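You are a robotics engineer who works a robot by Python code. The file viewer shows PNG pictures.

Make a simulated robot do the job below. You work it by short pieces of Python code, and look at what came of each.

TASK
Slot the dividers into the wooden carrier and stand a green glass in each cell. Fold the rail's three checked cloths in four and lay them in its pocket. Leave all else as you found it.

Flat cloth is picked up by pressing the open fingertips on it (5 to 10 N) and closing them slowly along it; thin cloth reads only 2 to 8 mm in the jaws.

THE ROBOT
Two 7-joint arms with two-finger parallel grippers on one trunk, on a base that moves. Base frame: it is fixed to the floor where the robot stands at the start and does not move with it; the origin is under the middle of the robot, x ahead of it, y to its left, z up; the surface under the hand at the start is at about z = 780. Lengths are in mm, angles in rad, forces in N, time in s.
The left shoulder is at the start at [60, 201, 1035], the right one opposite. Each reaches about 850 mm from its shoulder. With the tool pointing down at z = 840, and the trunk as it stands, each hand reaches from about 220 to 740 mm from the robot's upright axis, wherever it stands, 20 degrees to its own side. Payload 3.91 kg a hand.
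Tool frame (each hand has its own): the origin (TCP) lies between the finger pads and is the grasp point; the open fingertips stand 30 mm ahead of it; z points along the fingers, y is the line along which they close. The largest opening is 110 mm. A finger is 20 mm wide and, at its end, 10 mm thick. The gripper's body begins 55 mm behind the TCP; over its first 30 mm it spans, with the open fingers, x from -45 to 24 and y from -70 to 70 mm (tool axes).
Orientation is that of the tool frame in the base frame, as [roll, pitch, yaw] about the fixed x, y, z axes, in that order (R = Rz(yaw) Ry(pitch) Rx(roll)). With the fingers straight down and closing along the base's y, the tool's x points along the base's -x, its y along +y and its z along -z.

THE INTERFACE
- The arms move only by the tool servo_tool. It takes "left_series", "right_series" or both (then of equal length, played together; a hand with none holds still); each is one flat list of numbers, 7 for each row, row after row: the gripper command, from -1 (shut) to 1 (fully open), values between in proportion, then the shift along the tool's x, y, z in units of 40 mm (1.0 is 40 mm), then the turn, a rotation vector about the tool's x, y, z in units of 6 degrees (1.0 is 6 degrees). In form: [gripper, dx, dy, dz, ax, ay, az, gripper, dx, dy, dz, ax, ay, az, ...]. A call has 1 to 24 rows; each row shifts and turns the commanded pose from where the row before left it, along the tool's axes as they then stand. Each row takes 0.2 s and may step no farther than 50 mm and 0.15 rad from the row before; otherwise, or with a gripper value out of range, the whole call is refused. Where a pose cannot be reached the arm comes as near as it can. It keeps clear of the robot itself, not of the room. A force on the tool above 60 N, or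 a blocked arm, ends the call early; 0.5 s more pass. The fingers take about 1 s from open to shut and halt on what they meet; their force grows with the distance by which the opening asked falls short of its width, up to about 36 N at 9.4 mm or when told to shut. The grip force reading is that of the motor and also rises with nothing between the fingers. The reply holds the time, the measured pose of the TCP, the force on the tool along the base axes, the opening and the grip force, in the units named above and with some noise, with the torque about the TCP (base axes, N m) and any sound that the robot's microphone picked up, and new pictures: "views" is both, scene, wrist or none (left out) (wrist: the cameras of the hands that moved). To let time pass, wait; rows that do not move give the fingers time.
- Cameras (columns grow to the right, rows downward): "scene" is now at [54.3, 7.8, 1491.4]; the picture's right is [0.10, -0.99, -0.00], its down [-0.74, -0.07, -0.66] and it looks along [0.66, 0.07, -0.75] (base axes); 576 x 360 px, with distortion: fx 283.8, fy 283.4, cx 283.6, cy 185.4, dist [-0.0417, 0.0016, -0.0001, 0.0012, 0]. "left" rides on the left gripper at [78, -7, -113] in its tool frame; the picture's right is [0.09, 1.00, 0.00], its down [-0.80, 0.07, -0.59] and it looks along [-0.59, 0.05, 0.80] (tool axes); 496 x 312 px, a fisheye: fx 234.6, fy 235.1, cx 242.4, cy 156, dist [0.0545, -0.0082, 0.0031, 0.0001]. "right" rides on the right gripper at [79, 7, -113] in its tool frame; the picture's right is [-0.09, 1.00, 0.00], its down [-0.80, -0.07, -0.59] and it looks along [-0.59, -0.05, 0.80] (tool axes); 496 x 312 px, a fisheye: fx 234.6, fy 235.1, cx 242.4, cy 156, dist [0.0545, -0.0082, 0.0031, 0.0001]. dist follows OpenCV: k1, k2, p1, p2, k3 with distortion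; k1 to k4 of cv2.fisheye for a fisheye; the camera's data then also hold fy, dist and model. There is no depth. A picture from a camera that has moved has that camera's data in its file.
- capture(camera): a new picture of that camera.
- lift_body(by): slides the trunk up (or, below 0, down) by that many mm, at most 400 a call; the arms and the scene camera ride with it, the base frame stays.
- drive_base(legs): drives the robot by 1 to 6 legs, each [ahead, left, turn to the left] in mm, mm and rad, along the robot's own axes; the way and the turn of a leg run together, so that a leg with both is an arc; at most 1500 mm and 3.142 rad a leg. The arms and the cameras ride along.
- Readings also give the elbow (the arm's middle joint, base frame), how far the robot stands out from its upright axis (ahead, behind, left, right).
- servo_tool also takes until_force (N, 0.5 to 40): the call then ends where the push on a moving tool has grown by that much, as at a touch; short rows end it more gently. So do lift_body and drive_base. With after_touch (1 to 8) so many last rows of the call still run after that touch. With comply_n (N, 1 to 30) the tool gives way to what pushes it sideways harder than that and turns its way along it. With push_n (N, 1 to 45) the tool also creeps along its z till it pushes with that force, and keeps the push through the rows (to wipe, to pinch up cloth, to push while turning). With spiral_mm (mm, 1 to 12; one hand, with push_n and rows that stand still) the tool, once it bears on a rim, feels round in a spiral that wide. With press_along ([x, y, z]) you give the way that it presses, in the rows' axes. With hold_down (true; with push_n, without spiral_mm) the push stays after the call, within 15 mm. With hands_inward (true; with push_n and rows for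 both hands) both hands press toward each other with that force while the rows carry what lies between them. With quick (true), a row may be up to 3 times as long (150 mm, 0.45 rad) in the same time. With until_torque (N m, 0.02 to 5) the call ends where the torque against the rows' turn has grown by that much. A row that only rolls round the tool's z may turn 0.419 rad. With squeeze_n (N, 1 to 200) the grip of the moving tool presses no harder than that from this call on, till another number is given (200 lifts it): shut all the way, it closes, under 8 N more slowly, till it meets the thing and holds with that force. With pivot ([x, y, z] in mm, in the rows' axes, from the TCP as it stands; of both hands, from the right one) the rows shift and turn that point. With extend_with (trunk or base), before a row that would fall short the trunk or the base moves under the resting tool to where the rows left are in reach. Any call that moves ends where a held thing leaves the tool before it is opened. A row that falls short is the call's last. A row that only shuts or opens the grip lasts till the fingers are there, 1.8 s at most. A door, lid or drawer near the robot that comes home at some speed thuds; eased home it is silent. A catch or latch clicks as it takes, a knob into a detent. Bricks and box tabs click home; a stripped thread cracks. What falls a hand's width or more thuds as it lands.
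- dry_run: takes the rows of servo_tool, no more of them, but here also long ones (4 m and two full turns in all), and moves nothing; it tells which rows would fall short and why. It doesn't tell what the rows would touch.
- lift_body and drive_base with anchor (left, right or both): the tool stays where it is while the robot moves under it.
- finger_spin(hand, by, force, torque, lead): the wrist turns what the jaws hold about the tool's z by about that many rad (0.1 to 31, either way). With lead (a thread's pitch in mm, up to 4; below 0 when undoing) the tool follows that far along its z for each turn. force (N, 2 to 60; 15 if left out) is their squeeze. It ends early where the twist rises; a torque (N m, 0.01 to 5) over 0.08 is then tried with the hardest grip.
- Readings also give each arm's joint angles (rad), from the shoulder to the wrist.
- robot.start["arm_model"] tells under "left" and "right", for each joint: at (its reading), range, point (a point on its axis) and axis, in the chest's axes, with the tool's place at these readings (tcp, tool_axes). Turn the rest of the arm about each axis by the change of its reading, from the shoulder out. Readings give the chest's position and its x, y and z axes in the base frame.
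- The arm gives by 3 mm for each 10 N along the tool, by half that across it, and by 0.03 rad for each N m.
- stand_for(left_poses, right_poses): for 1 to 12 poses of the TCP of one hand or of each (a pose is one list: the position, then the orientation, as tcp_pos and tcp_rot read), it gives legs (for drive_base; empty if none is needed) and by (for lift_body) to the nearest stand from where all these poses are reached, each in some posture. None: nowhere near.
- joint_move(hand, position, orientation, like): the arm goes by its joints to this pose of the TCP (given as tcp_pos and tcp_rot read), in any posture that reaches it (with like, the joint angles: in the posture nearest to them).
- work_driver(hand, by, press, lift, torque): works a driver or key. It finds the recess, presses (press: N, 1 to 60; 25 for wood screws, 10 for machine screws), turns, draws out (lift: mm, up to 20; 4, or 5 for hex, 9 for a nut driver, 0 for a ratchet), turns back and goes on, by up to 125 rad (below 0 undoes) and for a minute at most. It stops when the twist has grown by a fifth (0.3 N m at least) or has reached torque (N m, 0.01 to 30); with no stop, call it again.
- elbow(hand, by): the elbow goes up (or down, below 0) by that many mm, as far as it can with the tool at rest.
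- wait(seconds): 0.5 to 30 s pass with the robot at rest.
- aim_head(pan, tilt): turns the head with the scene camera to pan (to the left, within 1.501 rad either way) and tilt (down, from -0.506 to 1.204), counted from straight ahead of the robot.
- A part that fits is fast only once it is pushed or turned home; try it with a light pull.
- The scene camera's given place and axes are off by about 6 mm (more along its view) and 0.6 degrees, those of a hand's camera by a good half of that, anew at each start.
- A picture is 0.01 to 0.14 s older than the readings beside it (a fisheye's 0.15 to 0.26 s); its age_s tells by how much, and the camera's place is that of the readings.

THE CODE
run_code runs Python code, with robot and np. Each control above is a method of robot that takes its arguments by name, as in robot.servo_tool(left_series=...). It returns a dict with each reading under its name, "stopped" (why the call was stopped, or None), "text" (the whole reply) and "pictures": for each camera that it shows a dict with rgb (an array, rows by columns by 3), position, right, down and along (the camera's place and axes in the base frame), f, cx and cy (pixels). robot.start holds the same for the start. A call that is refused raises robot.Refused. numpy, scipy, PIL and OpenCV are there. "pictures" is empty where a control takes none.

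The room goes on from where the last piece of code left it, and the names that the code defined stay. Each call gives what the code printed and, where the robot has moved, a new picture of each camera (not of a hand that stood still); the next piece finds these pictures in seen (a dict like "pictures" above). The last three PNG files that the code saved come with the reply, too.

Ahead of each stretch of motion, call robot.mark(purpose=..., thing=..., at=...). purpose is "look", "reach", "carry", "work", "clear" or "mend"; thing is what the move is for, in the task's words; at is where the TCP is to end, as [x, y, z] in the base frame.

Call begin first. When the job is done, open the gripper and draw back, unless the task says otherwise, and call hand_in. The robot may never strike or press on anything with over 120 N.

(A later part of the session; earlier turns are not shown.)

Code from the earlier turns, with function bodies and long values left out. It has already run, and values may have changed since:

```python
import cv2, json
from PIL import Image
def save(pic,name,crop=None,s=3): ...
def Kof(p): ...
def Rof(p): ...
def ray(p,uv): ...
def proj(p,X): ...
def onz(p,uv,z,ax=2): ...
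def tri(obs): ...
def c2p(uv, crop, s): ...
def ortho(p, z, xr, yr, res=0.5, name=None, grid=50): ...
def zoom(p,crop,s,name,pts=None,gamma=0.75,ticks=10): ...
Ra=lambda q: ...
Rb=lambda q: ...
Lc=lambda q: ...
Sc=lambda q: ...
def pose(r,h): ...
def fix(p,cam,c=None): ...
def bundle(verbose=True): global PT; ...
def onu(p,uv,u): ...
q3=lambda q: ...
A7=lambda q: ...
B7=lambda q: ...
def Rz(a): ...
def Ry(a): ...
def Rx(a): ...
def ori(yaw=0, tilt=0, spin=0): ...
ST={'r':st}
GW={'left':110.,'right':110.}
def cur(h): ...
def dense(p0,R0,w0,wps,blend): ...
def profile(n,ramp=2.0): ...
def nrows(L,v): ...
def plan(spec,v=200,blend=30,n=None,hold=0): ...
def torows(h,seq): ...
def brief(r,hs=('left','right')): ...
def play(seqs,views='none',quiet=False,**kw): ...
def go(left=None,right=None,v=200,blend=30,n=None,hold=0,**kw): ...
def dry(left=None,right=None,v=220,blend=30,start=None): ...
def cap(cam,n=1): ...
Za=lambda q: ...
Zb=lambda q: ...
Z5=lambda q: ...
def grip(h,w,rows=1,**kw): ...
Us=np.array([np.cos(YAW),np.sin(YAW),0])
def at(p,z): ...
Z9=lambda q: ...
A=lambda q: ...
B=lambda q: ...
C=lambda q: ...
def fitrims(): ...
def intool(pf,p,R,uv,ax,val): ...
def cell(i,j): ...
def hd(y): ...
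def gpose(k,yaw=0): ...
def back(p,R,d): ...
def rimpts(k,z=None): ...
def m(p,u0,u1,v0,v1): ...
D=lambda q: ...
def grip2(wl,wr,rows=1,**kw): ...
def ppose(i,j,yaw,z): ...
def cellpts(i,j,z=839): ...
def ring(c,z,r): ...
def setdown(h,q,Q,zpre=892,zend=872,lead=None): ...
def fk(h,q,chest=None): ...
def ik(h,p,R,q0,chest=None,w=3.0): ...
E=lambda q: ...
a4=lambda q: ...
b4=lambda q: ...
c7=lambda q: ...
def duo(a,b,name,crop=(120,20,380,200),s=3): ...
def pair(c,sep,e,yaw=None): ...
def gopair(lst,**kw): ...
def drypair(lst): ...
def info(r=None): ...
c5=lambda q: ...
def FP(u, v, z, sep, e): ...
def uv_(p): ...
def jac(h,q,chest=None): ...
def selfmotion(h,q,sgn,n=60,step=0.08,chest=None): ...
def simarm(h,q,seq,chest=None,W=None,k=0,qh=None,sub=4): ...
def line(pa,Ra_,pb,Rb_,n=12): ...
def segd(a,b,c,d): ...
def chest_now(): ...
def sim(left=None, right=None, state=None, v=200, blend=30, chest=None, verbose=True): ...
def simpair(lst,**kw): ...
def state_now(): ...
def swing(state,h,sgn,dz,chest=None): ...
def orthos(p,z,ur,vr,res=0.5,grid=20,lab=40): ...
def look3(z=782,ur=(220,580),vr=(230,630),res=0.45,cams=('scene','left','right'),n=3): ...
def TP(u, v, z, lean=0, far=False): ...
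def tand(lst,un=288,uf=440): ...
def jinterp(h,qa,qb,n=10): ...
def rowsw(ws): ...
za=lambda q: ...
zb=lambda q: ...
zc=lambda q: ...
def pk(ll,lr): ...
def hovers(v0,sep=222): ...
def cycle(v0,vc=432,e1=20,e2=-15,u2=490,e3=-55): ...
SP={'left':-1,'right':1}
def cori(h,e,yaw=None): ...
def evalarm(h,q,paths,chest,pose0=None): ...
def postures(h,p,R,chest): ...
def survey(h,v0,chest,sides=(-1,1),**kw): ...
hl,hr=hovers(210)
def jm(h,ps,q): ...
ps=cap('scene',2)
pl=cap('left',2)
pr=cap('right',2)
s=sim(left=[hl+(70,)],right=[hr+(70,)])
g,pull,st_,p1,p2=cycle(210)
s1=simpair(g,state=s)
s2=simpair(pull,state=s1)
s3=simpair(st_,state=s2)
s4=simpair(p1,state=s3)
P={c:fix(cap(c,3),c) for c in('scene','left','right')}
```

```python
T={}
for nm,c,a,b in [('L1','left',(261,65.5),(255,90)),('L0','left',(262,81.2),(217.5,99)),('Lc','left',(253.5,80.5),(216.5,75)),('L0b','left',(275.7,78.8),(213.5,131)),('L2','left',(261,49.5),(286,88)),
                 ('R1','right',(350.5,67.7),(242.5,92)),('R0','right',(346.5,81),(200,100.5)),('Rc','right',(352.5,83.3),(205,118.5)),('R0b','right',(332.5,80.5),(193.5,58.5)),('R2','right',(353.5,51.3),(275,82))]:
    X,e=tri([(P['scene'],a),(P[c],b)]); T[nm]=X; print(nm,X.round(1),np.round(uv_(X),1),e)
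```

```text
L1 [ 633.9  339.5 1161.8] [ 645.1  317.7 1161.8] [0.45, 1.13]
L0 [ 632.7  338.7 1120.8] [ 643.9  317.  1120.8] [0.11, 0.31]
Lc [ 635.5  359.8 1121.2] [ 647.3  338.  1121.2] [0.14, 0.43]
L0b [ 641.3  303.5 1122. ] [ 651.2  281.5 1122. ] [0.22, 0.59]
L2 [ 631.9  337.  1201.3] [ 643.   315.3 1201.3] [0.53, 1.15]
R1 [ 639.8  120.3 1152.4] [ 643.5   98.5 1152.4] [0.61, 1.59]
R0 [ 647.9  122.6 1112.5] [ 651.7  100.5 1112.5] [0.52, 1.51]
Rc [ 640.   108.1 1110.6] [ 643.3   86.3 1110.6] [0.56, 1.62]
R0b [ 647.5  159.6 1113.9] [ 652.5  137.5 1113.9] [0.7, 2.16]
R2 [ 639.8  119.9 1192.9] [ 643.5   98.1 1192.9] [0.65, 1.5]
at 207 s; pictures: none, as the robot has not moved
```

```python
gl=(np.array([611.5,339,1129.]),cori('left',35)); gr=(np.array([622.,121.5,1120.5]),cori('right',35))
sim(left=[gl],right=[gr])
robot.mark(purpose='reach',thing='teal checked cloth',at=[float(x) for x in gl[0]])
r=go(left=[gl+(70,)],right=[gr+(70,)],v=120)
r=grip2(0,0); info()
P={c:fix(cap(c,2),c) for c in('scene','left','right')}
zoom(P['scene'],(220,0,400,120),6,'a.png'); duo(P['left'],P['right'],'b.png',crop=(140,30,360,200),s=3)
```

```text
l q [-0.66, 1.17, -0.67, 1.39, -2.69, 1.35, 1.51] minmargin 0.17 j5 E [211.0, 344.0, 1222.0] Ey[340,344] Ezmin 1222 Exmax 210 W [442.0, 334.0, 1013.0] dqmax 0.09 err 2
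  r q [0.6, 1.49, 1.33, 1.43, -0.89, -0.93, 0.49] minmargin 0.56 j2 E [241.0, -112.0, 993.0] Ey[-124,-112] Ezmin 986 Exmax 240 W [452.0, 116.0, 1004.0] dqmax 0.10 err 2
  arms apart 217, rows 2
left pos [ 611.9  339.2 1129. ] rot [0.965, -0.003, 1.611] F [0.7, 0.0, -0.1] T [-0.01, -0.07, 0.01] w 70.0 gf 0.0
right pos [ 622.   121.4 1120.6] rot [0.958, 0.003, 1.607] F [-0.2, -0.2, 1.0] T [-0.1, 0.11, -0.01] w 70.0 gf 0.1
t 208.2 stopped None ["left joints allow a turn about the tool's z of: [5.236, -1.571]", "right joints allow a turn about the tool's z of: [2.967, -4.887]", 'stops so far: 1']
left pos [ 611.9  339.3 1128.8] rot [0.962, -0.005, 1.611] F [0.7, 0.0, 0.0] T [-0.01, -0.07, 0.03] w 2.0 gf 35.9
right pos [ 621.7  121.6 1120.3] rot [0.962, 0.0, 1.607] F [0.2, -0.2, 0.9] T [-0.1, 0.06, -0.01] w 2.2 gf 35.9
t 209.9 stopped None ["left joints allow a turn about the tool's z of: [5.236, -1.571]", "right joints allow a turn about the tool's z of: [2.967, -4.887]", 'stops so far: 1']
J [-0.689, 1.197, -0.73, 1.391, -2.655, 1.33, 1.539] [0.6, 1.485, 1.328, 1.429, -0.885, -0.934, 0.492] E [206.0, 333.0, 1219.0] [239.0, -113.0, 996.0] base [-94.0, 275.3, -0.003] out [750.0, 290.0, 300.0, 460.0] chest [-94.1, 278.1, 1034.0]
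at 210 s; pictures: scene, right, left, a.png, b.png
```

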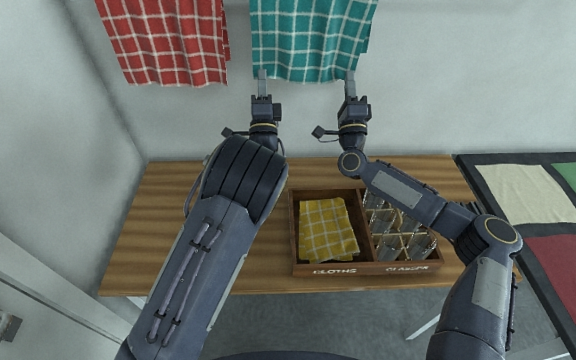

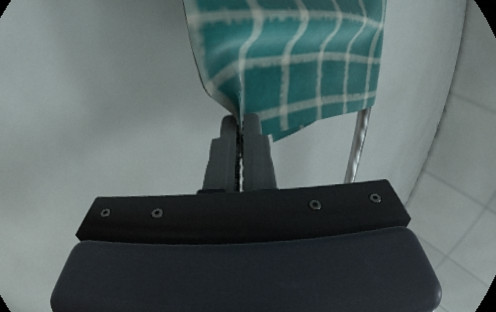

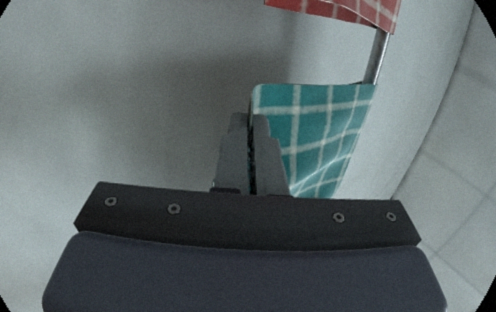

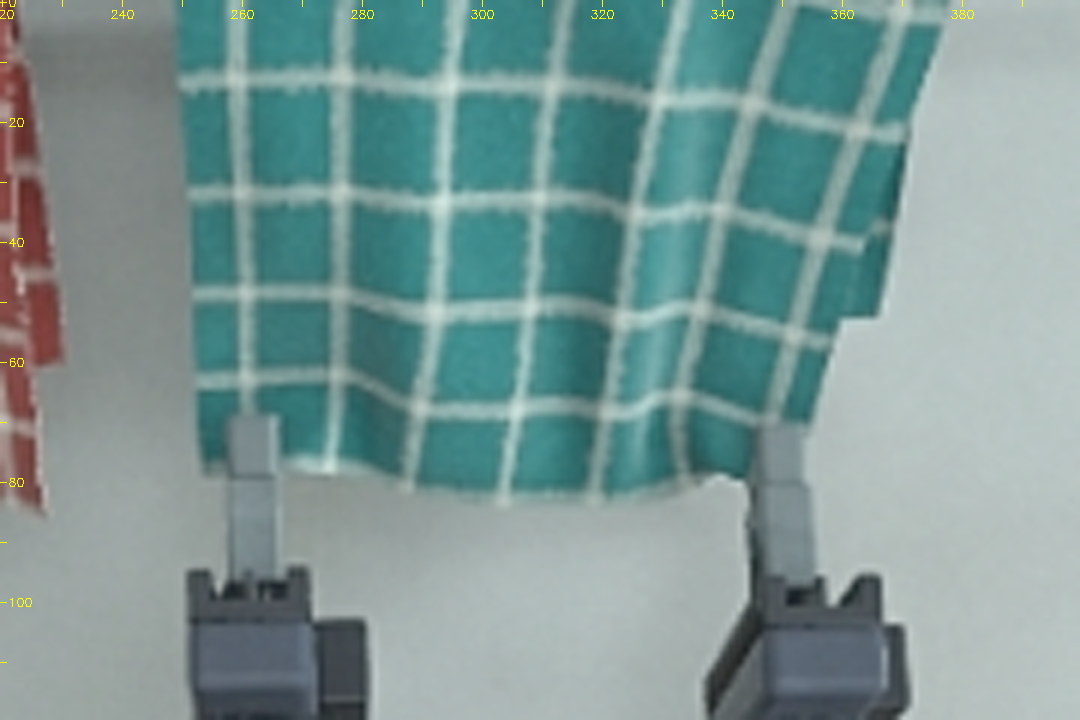

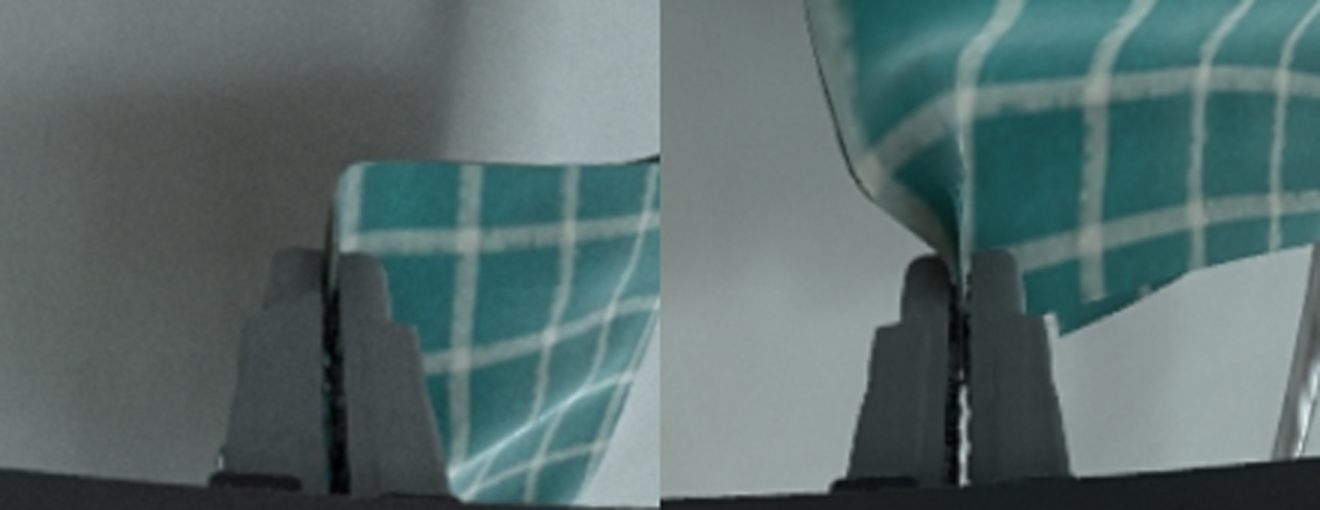

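```python
def tip(h): p,R=pose(ST['r'],h); return p+30*R[:,2]
for nm,c,a,b,d in [('L1','left',(260.5,62.5),c2p((467,240),(140,30),3),40),('L2','left',(260.5,48.3),c2p((569,233),(140,30),3),80),('R2','right',(351.5,55),c2p((430,243),(140,30),3),80),('R3','right',(356,39.3),c2p((536,215),(140,30),3),120)]:
    X,e=tri([(P['scene'],a),(P[c],b)]); print(nm,X.round(1),e,'tip',tip(c).round(1),'held ~',round(d-np.linalg.norm(X-tip(c)),1))
g,pull,st_,p1,p2=cycle(210)
s2=simpair(pull); s3=simpair(st_,state=s2); s4=simpair(p1,state=s3); s5=simpair(p2,state=s4)
drypair(pull)
```

```text
L1 [ 624.9  343.9 1176.3] [2.62, 8.51] tip [ 636.5  340.2 1146. ] held ~ 7.3
L2 [ 620.   341.7 1211.6] [2.8, 7.76] tip [ 636.5  340.2 1146. ] held ~ 12.3
R2 [ 649.9  119.3 1179.7] [0.03, 0.08] tip [ 646.3  122.5 1137.5] held ~ 37.5
R3 [ 645.3  116.7 1218.7] [0.25, 0.65] tip [ 646.3  122.5 1137.5] held ~ 38.5
  l q [-1.48, 0.38, -1.03, 1.75, -1.42, 0.48, -0.01] minmargin 0.18 j5 E [-23.0, 469.0, 1372.0] Ey[334,468] Ezmin 1236 Exmax 193 W [250.0, 335.0, 1302.0] dqmax 0.39 err 2
  r q [0.82, 0.67, 1.78, 1.82, 1.17, -1.12, -0.41] minmargin 0.61 j2 E [106.0, -159.0, 1229.0] Ey[-171,-123] Ezmin 1003 Exmax 234 W [258.0, 103.0, 1303.0] dqmax 0.26 err 3
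  arms apart 218, rows 10
  l q [-0.89, 0.18, -0.93, 1.43, -0.2, 0.98, -1.58] minmargin 0.79 j1 E [5.0, 548.0, 1363.0] Ey[486,572] Ezmin 1358 Exmax 4 W [316.0, 560.0, 1368.0] dqmax 0.28 err 2
  r q [-0.2, 0.93, 1.32, 1.11, 1.56, -1.71, -0.54] minmargin 0.29 j6 E [230.0, 58.0, 1241.0] Ey[-147,58] Ezmin 1236 Exmax 229 W [325.0, 327.0, 1369.0] dqmax 0.20 err 3
  arms apart 231, rows 9
  l q [-0.94, -0.09, -0.99, 2.22, -0.52, 0.98, -1.3] minmargin 0.44 j4 E [-52.0, 618.0, 1342.0] Ey[552,622] Ezmin 1339 Exmax 0 W [206.0, 557.0, 1178.0] dqmax 0.10 err 2
  r q [0.04, 1.14, 1.39, 1.89, 1.97, -1.63, 0.15] minmargin 0.23 j6 E [271.0, 17.0, 1161.0] Ey[15,52] Ezmin 1160 Exmax 270 W [214.0, 323.0, 1179.0] dqmax 0.11 err 3
  arms apart 233, rows 10
  l q [-0.2, 1.05, -0.69, 1.24, 0.22, 1.17, -1.84] minmargin 0.49 j4 E [252.0, 481.0, 1212.0] Ey[479,589] Ezmin 1212 Exmax 252 W [488.0, 566.0, 1026.0] dqmax 0.24 err 2
  r q [-0.05, 1.57, 1.16, 0.86, 1.81, -1.69, -0.7] minmargin 0.32 j6 E [301.0, 89.0, 1039.0] Ey[14,89] Ezmin 1039 Exmax 301 W [496.0, 333.0, 1027.0] dqmax 0.17 err 3
  arms apart 227, rows 9
every row is in reach
at 210 s; pictures: scene
```

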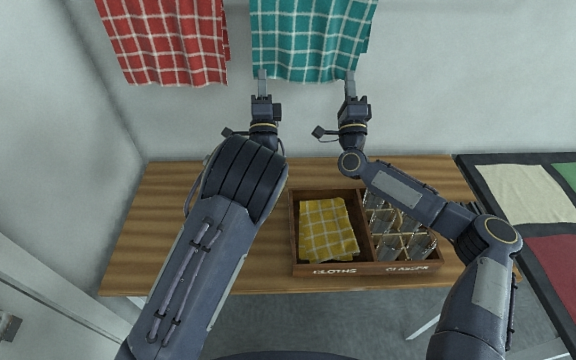

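```python
for nm,c,a,b,d in [('L1','left',(260.5,62.5),c2p((353,241),(140,30),3),40),('L2','left',(260.5,48.3),c2p((467,240),(140,30),3),80)]:
    X,e=tri([(P['scene'],a),(P[c],b)]); print(nm,X.round(1),e,'tip',tip(c).round(1),'held ~',round(d-np.linalg.norm(X-tip(c)),1))
robot.mark(purpose='carry',thing='teal checked cloth',at=[float(x) for x in pair(*pull[-1])[0][0]])
r=gopair(pull,v=170); info()
```

```text
L1 [ 649.   341.5 1162.9] [0.46, 1.45] tip [ 636.5  340.2 1146. ] held ~ 18.9
L2 [ 643.3  338.1 1199.5] [0.1, 0.27] tip [ 636.5  340.2 1146. ] held ~ 25.9
left pos [ 449.2  341.9 1248.4] rot [1.834, 0.005, 1.6] F [1.0, 0.1, 0.1] T [-0.01, -0.01, 0.0] w 2.0 gf 35.9
right pos [ 457.5  109.5 1248.3] rot [1.831, 0.002, 1.606] F [0.1, -0.5, 0.5] T [-0.03, 0.04, 0.05] w 2.2 gf 36.1
t 213.0 stopped None ["left joints allow a turn about the tool's z of: [2.967, -4.014]", "right joints allow a turn about the tool's z of: [4.189, -2.793]", 'stops so far: 1']
J [-1.513, 0.408, -1.096, 1.751, -1.388, 0.435, -0.024] [0.819, 0.679, 1.775, 1.82, 1.157, -1.119, -0.412] E [-29.0, 461.0, 1372.0] [106.0, -159.0, 1229.0] base [-94.0, 275.3, -0.003] out [590.0, 290.0, 290.0, 510.0] chest [-95.5, 278.2, 1034.3]
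at 213 s; pictures: scene, right, left
```

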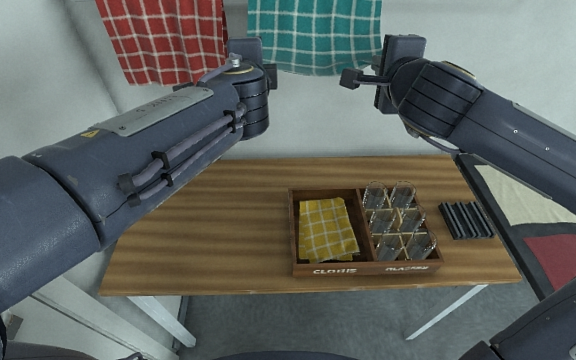

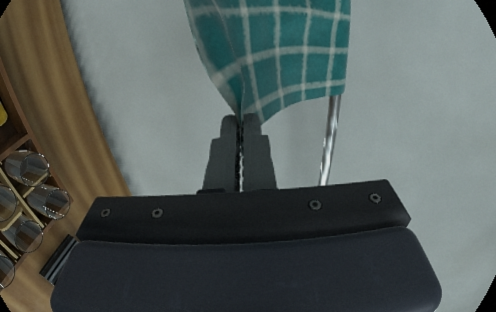

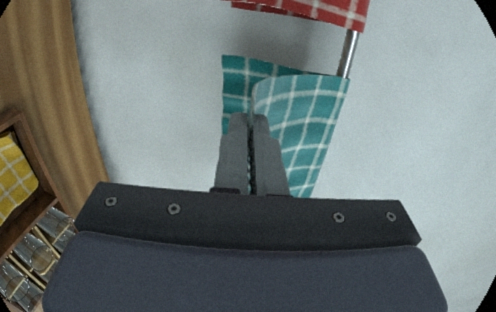

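```python
p=pose(ST['r'],'left')[0]
robot.mark(purpose='carry',thing='teal checked cloth',at=[float(p[0]-195),float(p[1]),float(p[2])])
r=robot.drive_base(legs=[[-195,0,0]]); ST['r']=r; brief(r); info()
```

```text
left pos [ 257.2  342.2 1247.8] rot [1.834, 0.005, 1.6] F [0.5, 0.1, -0.2] T [-0.02, -0.04, 0.0] w 2.0 gf 36.1
right pos [ 265.2  110.1 1248.1] rot [1.831, 0.002, 1.604] F [0.2, -0.6, 0.3] T [-0.04, 0.05, 0.06] w 2.2 gf 36.5
t 215.1 stopped None ['stops so far: 1']
J [-1.513, 0.408, -1.096, 1.752, -1.391, 0.433, -0.019] [0.817, 0.679, 1.773, 1.82, 1.157, -1.119, -0.41] E [-220.0, 461.0, 1372.0] [-86.0, -158.0, 1229.0] base [-289.5, 284.0, -0.006] out [590.0, 290.0, 290.0, 510.0] chest [-287.7, 279.0, 1034.3]
at 215 s; pictures: scene, right, left
```

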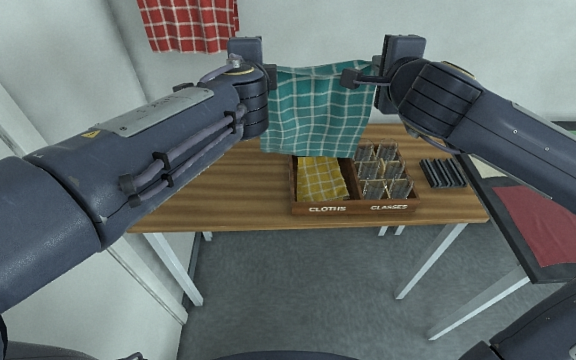

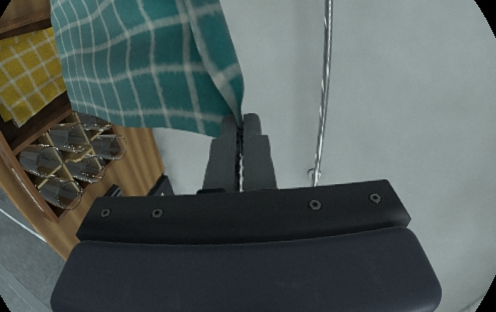

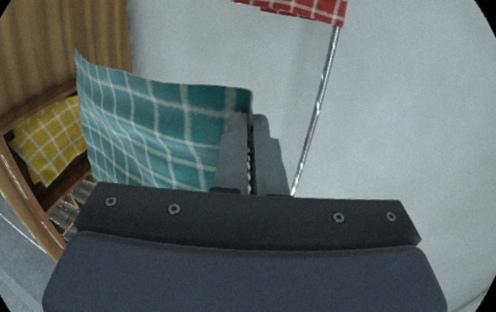

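```python
P={c:fix(cap(c,3),c) for c in('scene','left','right')}
zoom(P['scene'],(230,40,410,180),6,'a.png'); zoom(P['left'],(40,20,300,200),4,'b.png'); zoom(P['right'],(20,0,280,180),4,'c.png')
```

```text
at 220 s; pictures: a.png, b.png, c.png
```

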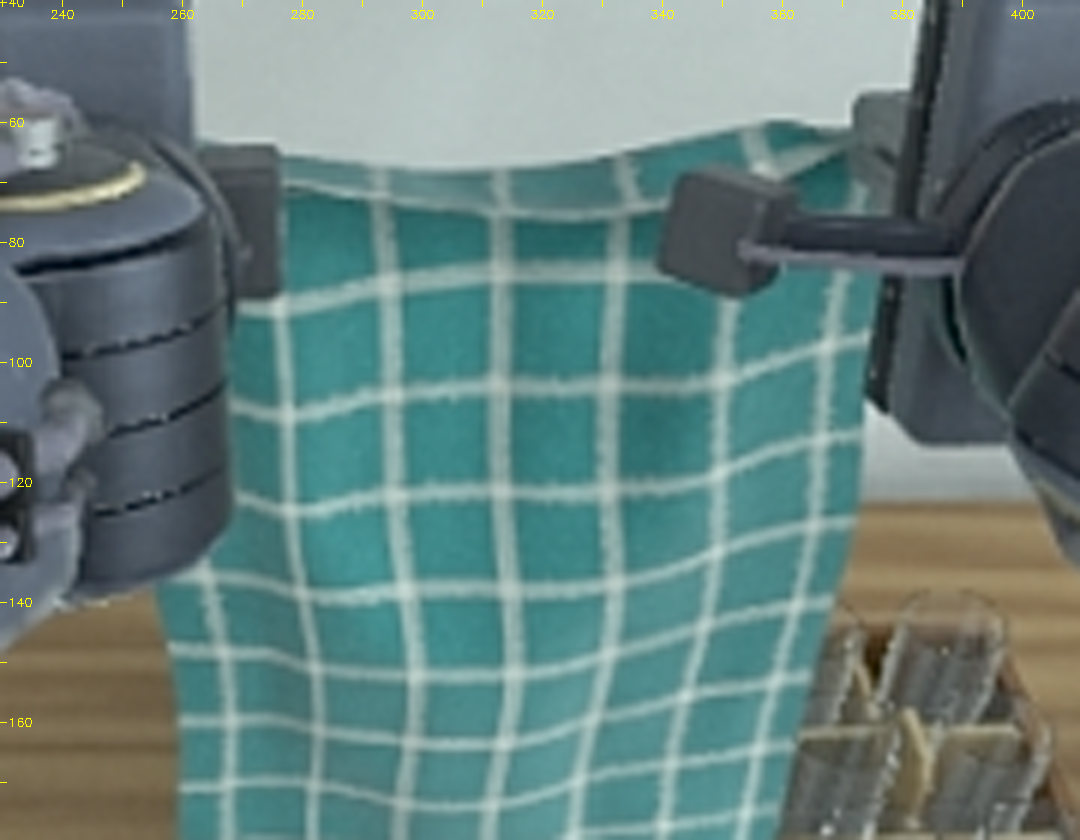

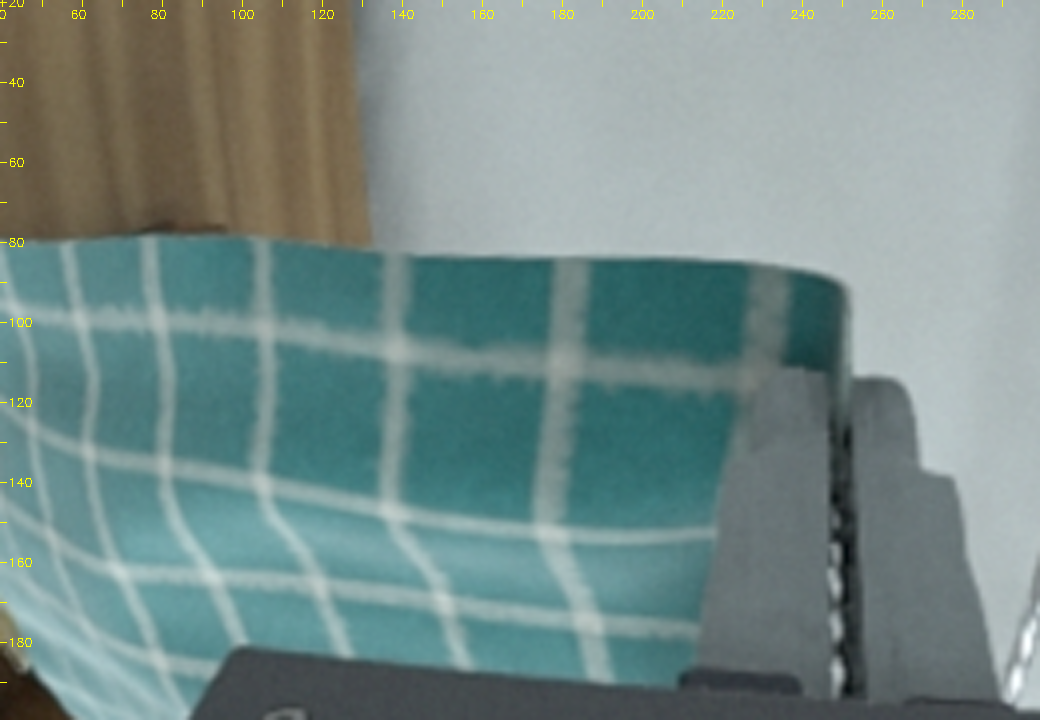

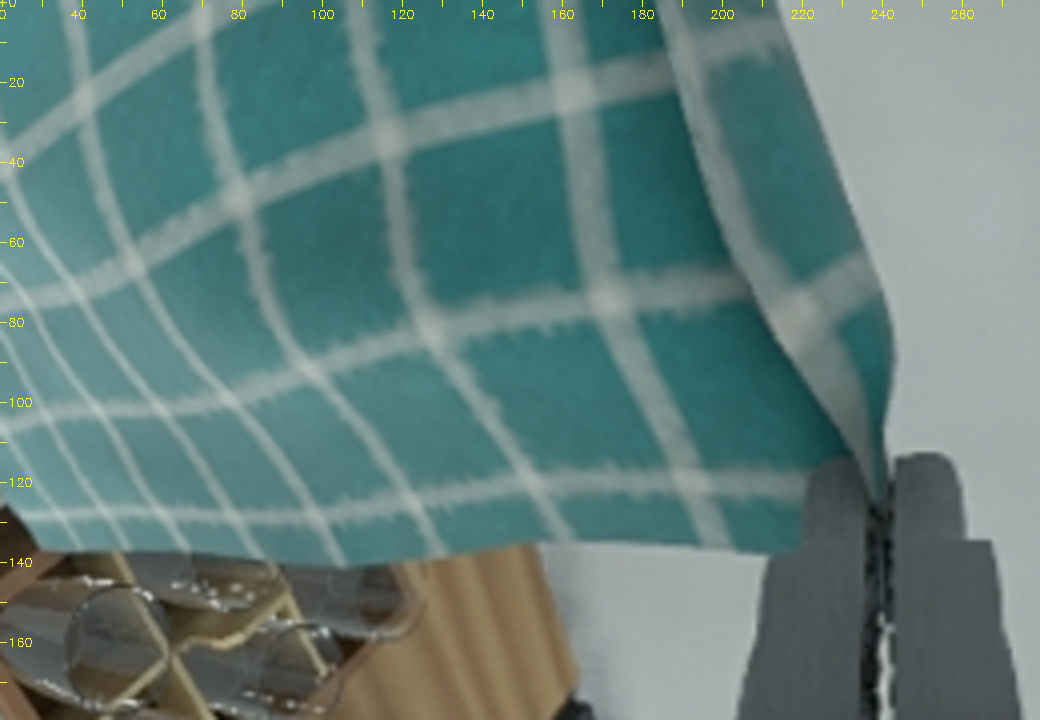

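```python
def PR(u,v,z,sep,e,dz=0,du=0):
    a,b=pair(*FP(u,v,z,sep,e)); o=dz*np.array([0,0,1.])+du*Us
    return (a[0]+o,a[1]),(b[0]-o,b[1])
def LR(lst):
    Q=[PR(*a) for a in lst]; return dict(left=[q[0] for q in Q],right=[q[1] for q in Q])
vc=432
robot.mark(purpose='carry',thing='teal checked cloth',at=[float(x) for x in PR(472,vc,1174,236,-55,6)[0][0]])
r=robot.drive_base(legs=[[195,0,0]]); ST['r']=r; brief(r); info()
st2=[(480,vc-10,1232,235,-45,3),(472,vc,1174,236,-55,6)]
p1b=[(453,vc,1146,236,-58,6),(408,vc,1115,236,-65,6),(235,vc,942,236,-88,6)]
p2b=[(282,vc,940,236,-94,6),(368,vc,878,236,-102,4,4),(426,vc,818,236,-106,1,6),(452,vc,797,236,-108,0,6)]
s3=sim(**LR(st2)); s4=sim(**LR(p1b),state=s3); s5=sim(**LR(p2b),state=s4)
dry(**LR(st2))
```

```text
left pos [ 453.4  342.3 1247.4] rot [1.834, 0.005, 1.602] F [0.3, 0.2, -0.2] T [-0.02, -0.05, -0.03] w 2.0 gf 36.1
right pos [ 461.8  110.  1247.6] rot [1.831, 0.002, 1.606] F [-0.1, -0.2, 0.5] T [-0.05, 0.05, 0.01] w 2.2 gf 35.7
t 222.3 stopped None ['stops so far: 1']
J [-1.513, 0.408, -1.096, 1.752, -1.391, 0.433, -0.019] [0.817, 0.679, 1.773, 1.82, 1.157, -1.119, -0.41] E [-25.0, 460.0, 1372.0] [110.0, -159.0, 1229.0] base [-93.2, 279.1, -0.004] out [590.0, 290.0, 290.0, 510.0] chest [-91.6, 278.0, 1034.3]
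  l q [-0.92, 0.18, -0.96, 1.42, -0.2, 0.99, -1.58] minmargin 0.76 j1 E [5.0, 548.0, 1363.0] Ey[480,573] Ezmin 1359 Exmax 4 W [316.0, 561.0, 1374.0] dqmax 0.27 err 3
  r q [-0.18, 0.93, 1.33, 1.15, 1.56, -1.71, -0.51] minmargin 0.30 j6 E [233.0, 53.0, 1240.0] Ey[-148,52] Ezmin 1235 Exmax 233 W [325.0, 325.0, 1362.0] dqmax 0.20 err 2
  arms apart 233, rows 9
  l q [-0.98, -0.14, -1.0, 2.21, -0.55, 1.03, -1.26] minmargin 0.44 j4 E [-57.0, 630.0, 1336.0] Ey[552,632] Ezmin 1334 Exmax 0 W [206.0, 558.0, 1185.0] dqmax 0.11 err 3
  r q [0.04, 1.15, 1.39, 1.92, 1.95, -1.62, 0.16] minmargin 0.24 j6 E [274.0, 15.0, 1158.0] Ey[13,47] Ezmin 1158 Exmax 274 W [214.0, 321.0, 1172.0] dqmax 0.10 err 2
  arms apart 236, rows 10
  l q [-0.18, 1.11, -0.72, 1.13, 0.24, 1.29, -1.84] minmargin 0.50 j4 E [265.0, 479.0, 1195.0] Ey[474,599] Ezmin 1194 Exmax 265 W [509.0, 568.0, 1022.0] dqmax 0.26 err 3
  r q [-0.05, 1.59, 1.16, 0.81, 1.85, -1.74, -0.73] minmargin 0.27 j6 E [304.0, 94.0, 1035.0] Ey[12,93] Ezmin 1035 Exmax 303 W [506.0, 331.0, 1022.0] dqmax 0.16 err 2
  arms apart 226, rows 10
every row is in reach
at 223 s; pictures: scene, right, left
```

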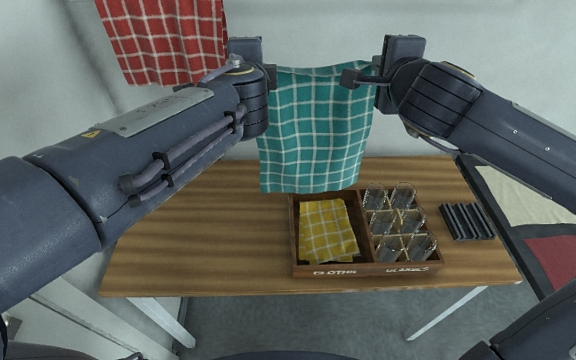

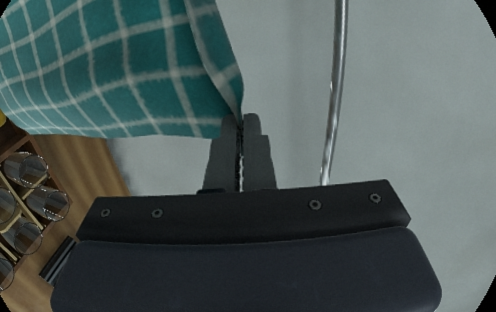

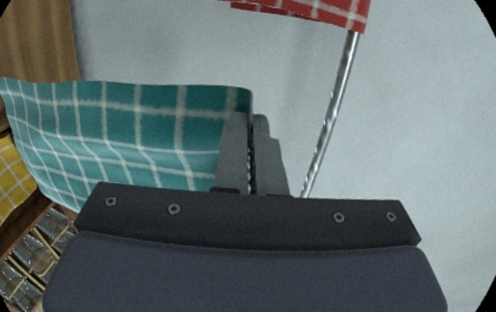

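```python
r=go(**LR(st2),v=170); info()
P={c:fix(cap(c,2),c) for c in('scene','left','right')}
zoom(P['scene'],(80,40,340,280),4,'a.png'); zoom(P['left'],(40,0,340,200),3,'b.png'); zoom(P['right'],(40,0,340,200),3,'c.png')
```

```text
left pos [ 434.9  564.7 1204.2] rot [2.531, 0.0, 1.607] F [0.2, 0.2, 0.0] T [-0.04, 0.0, -0.01] w 2.0 gf 35.9
right pos [ 443.5  329.2 1193. ] rot [2.529, 0.0, 1.607] F [-0.1, -0.1, 0.5] T [0.0, 0.01, 0.0] w 2.2 gf 36.3
t 229.5 stopped None ["left joints allow a turn about the tool's z of: [1.396, -5.411]", "right joints allow a turn about the tool's z of: [3.491, -2.443]", 'stops so far: 1']
J [-0.908, 0.171, -0.937, 1.426, -0.22, 0.993, -1.559] [-0.178, 0.925, 1.323, 1.157, 1.571, -1.698, -0.515] E [3.0, 551.0, 1363.0] [231.0, 51.0, 1242.0] base [-93.3, 279.1, -0.004] out [560.0, 290.0, 390.0, 300.0] chest [-91.6, 279.4, 1033.9]
at 230 s; pictures: scene, right, left, a.png, b.png, c.png
```

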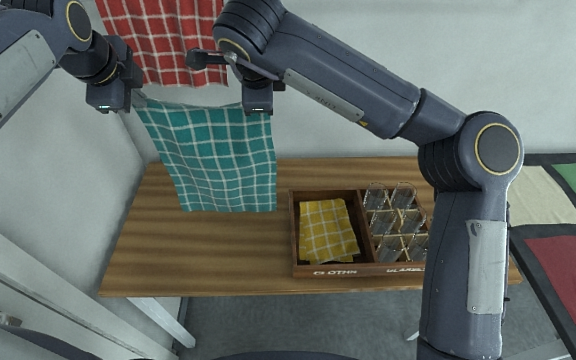

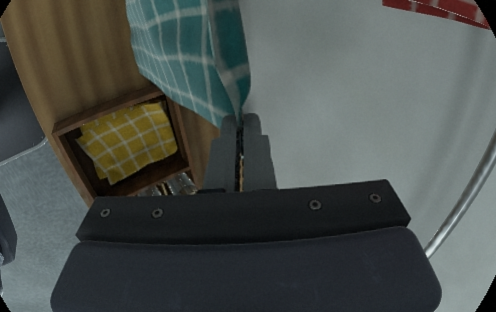

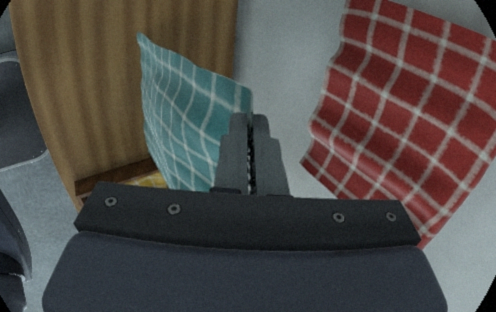

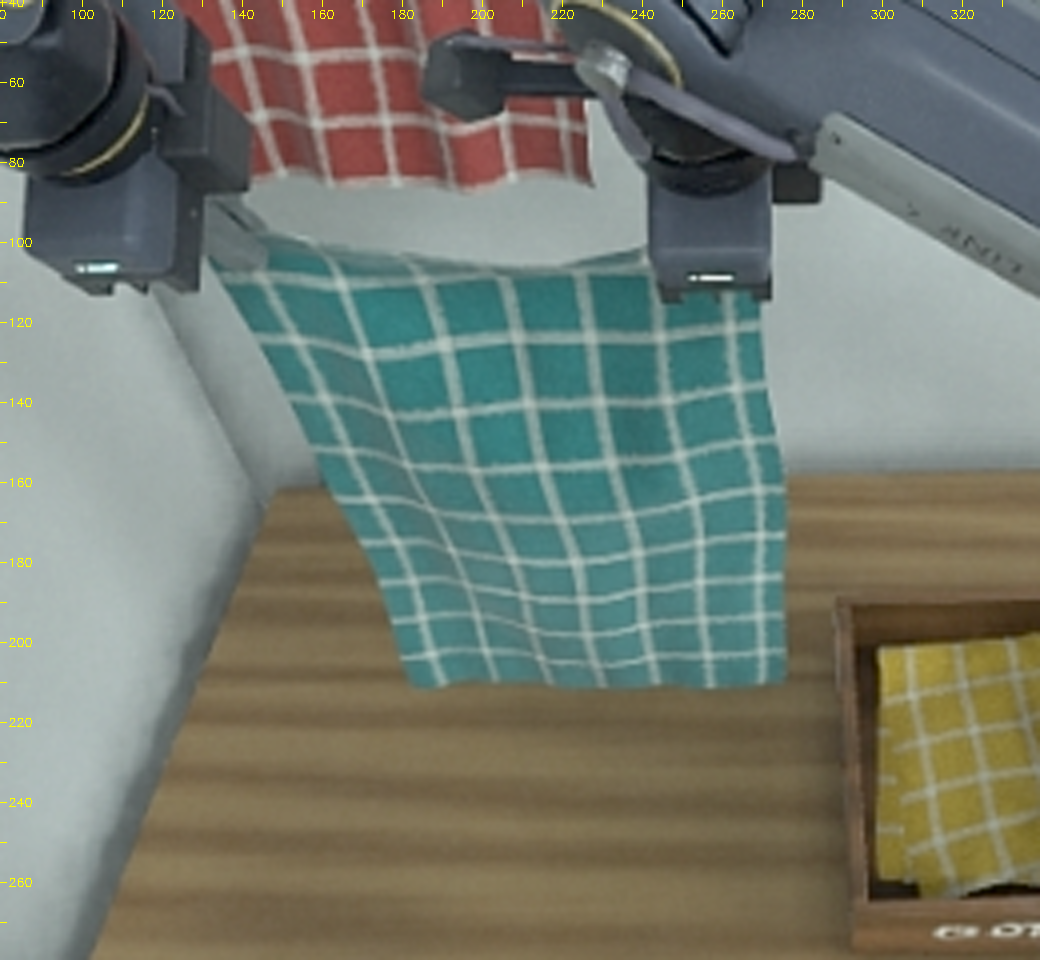

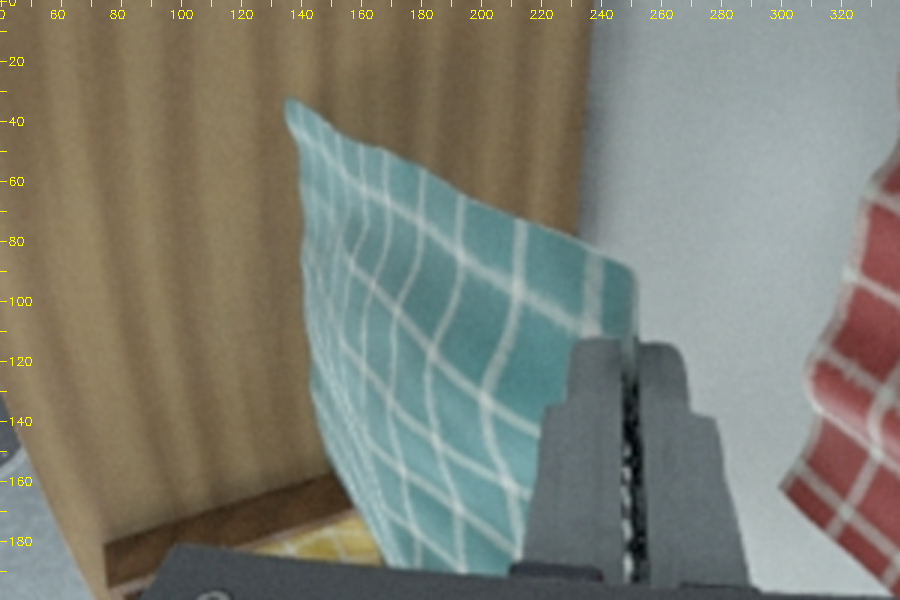

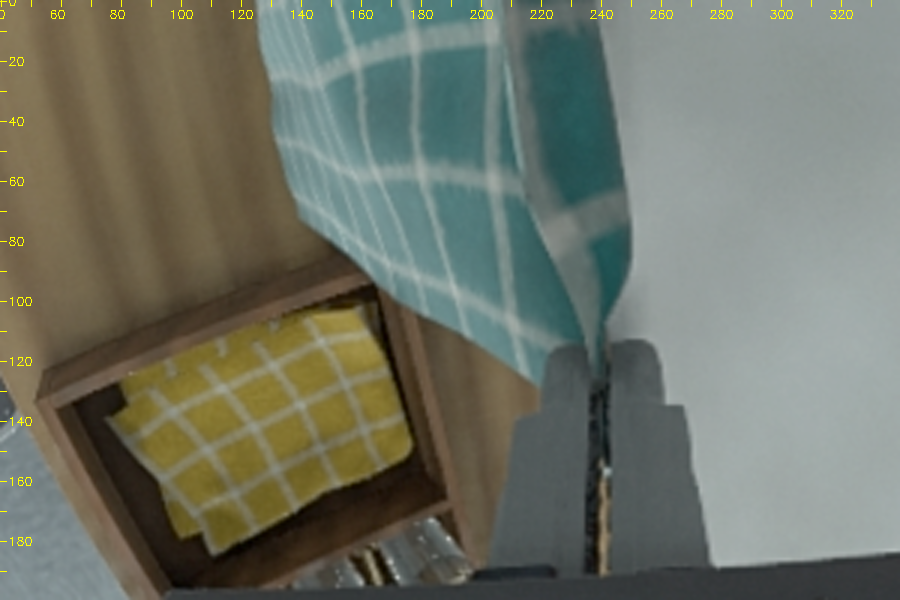

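```python
for a in [(183,211),(230,211.5),(275,210.5)]: print(np.round(uv_(onz(P['scene'],a,808))))
robot.mark(purpose='work',thing='teal checked cloth',at=[float(x) for x in PR(*p1b[-1])[0][0]])
dry(**LR(p1b))
r=go(**LR(p1b),v=130); info()
P=look3()
```

```text
[479. 569. 808.]
[473. 429. 808.]
[472. 296. 808.]
every row is in reach
left pos [215.3 558.  978. ] rot [3.11, -0.002, 1.602] F [0.4, -0.1, 0.1] T [0.0, 0.0, 0.01] w 2.0 gf 36.1
right pos [222.6 322.  965.7] rot [3.107, 0.0, 1.604] F [0.0, -0.2, -0.2] T [0.05, -0.02, 0.0] w 2.2 gf 36.1
t 233.9 stopped None ["left joints allow a turn about the tool's z of: [2.443, -4.363]", "right joints allow a turn about the tool's z of: [3.491, -3.142]", 'stops so far: 1']
J [-0.969, -0.12, -0.993, 2.21, -0.539, 1.023, -1.271] [0.033, 1.091, 1.33, 1.918, 1.995, -1.555, 0.133] E [-55.0, 627.0, 1338.0] [265.0, 13.0, 1177.0] base [-93.4, 279.1, -0.004] out [430.0, 290.0, 420.0, 320.0] chest [-92.1, 279.5, 1033.9]
at 234 s; pictures: scene, right, left, a.png, b.png, c.png
```

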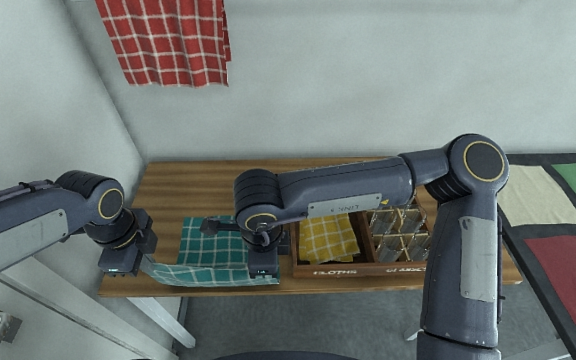

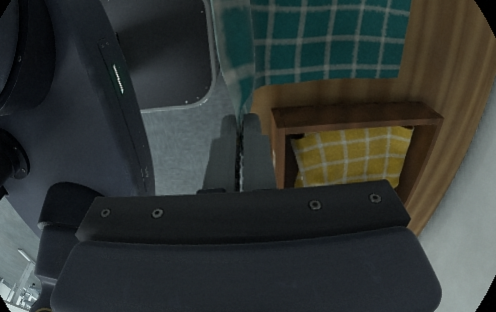

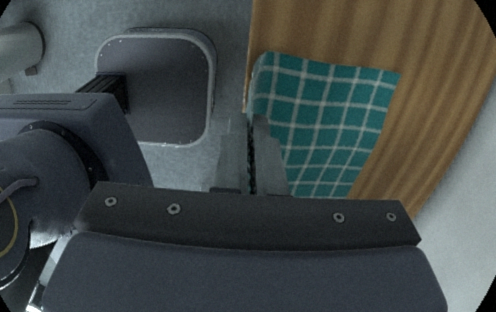

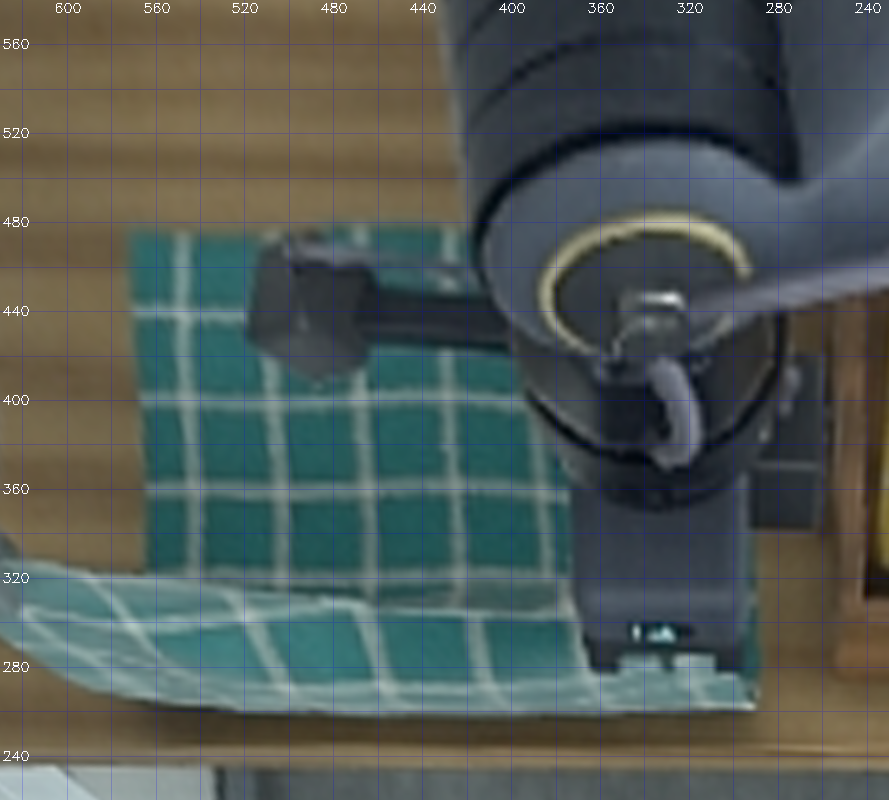

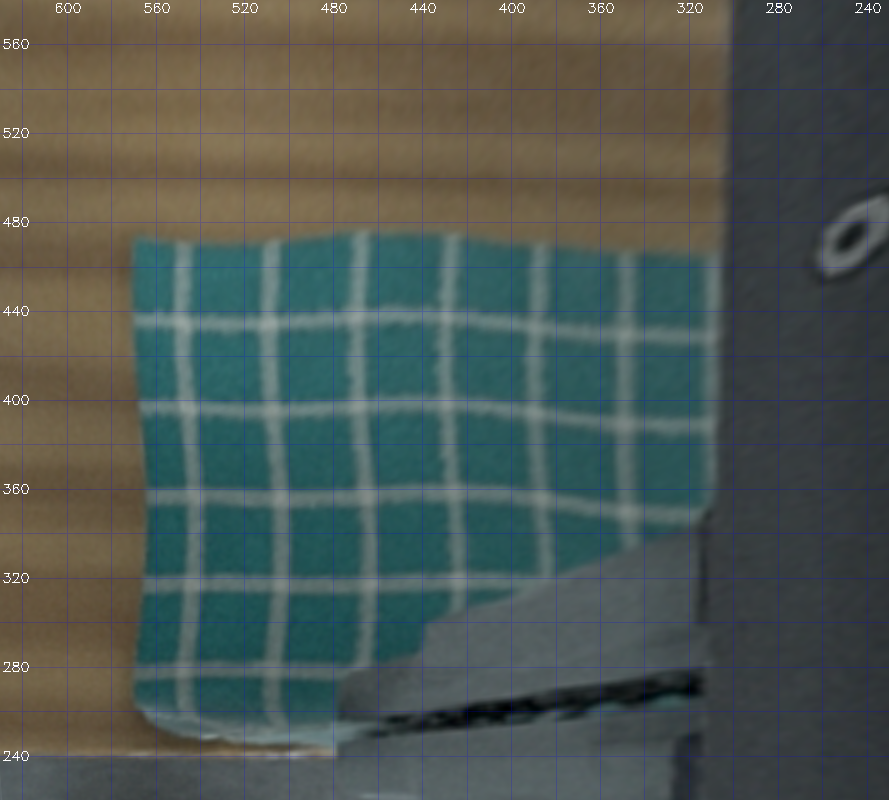

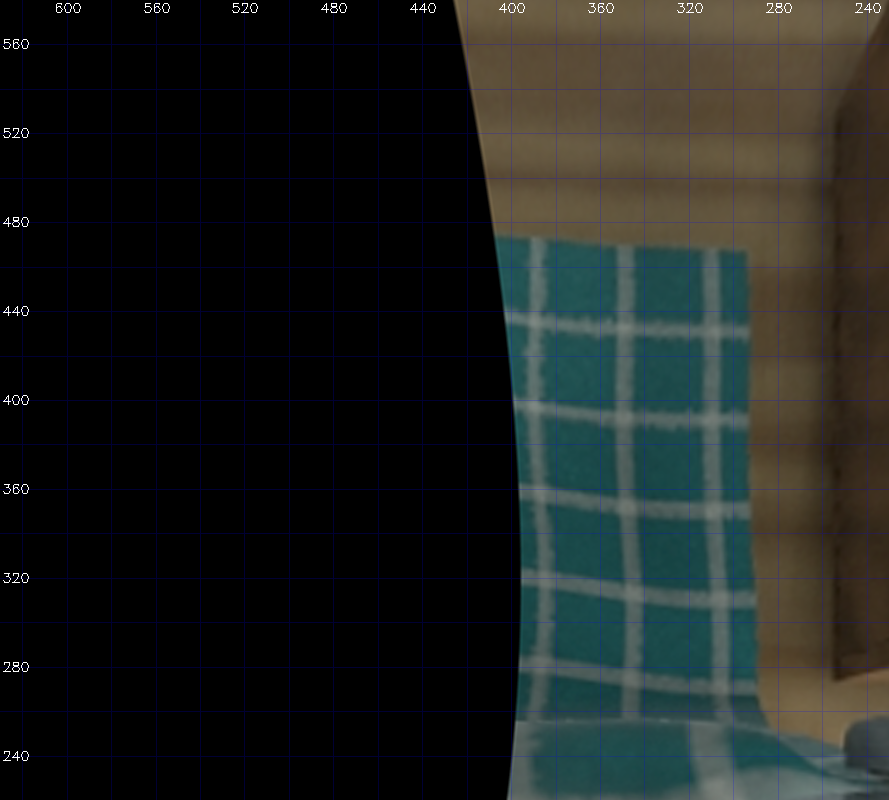

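```python
zoom(P['scene'],(120,215,300,305),6,'a.png',gamma=0.6); zoom(P['right'],(170,0,330,140),6,'b.png',gamma=0.5); zoom(P['left'],(190,30,350,200),5,'c.png',gamma=0.5)
```

```text
at 234 s; pictures: a.png, b.png, c.png
```

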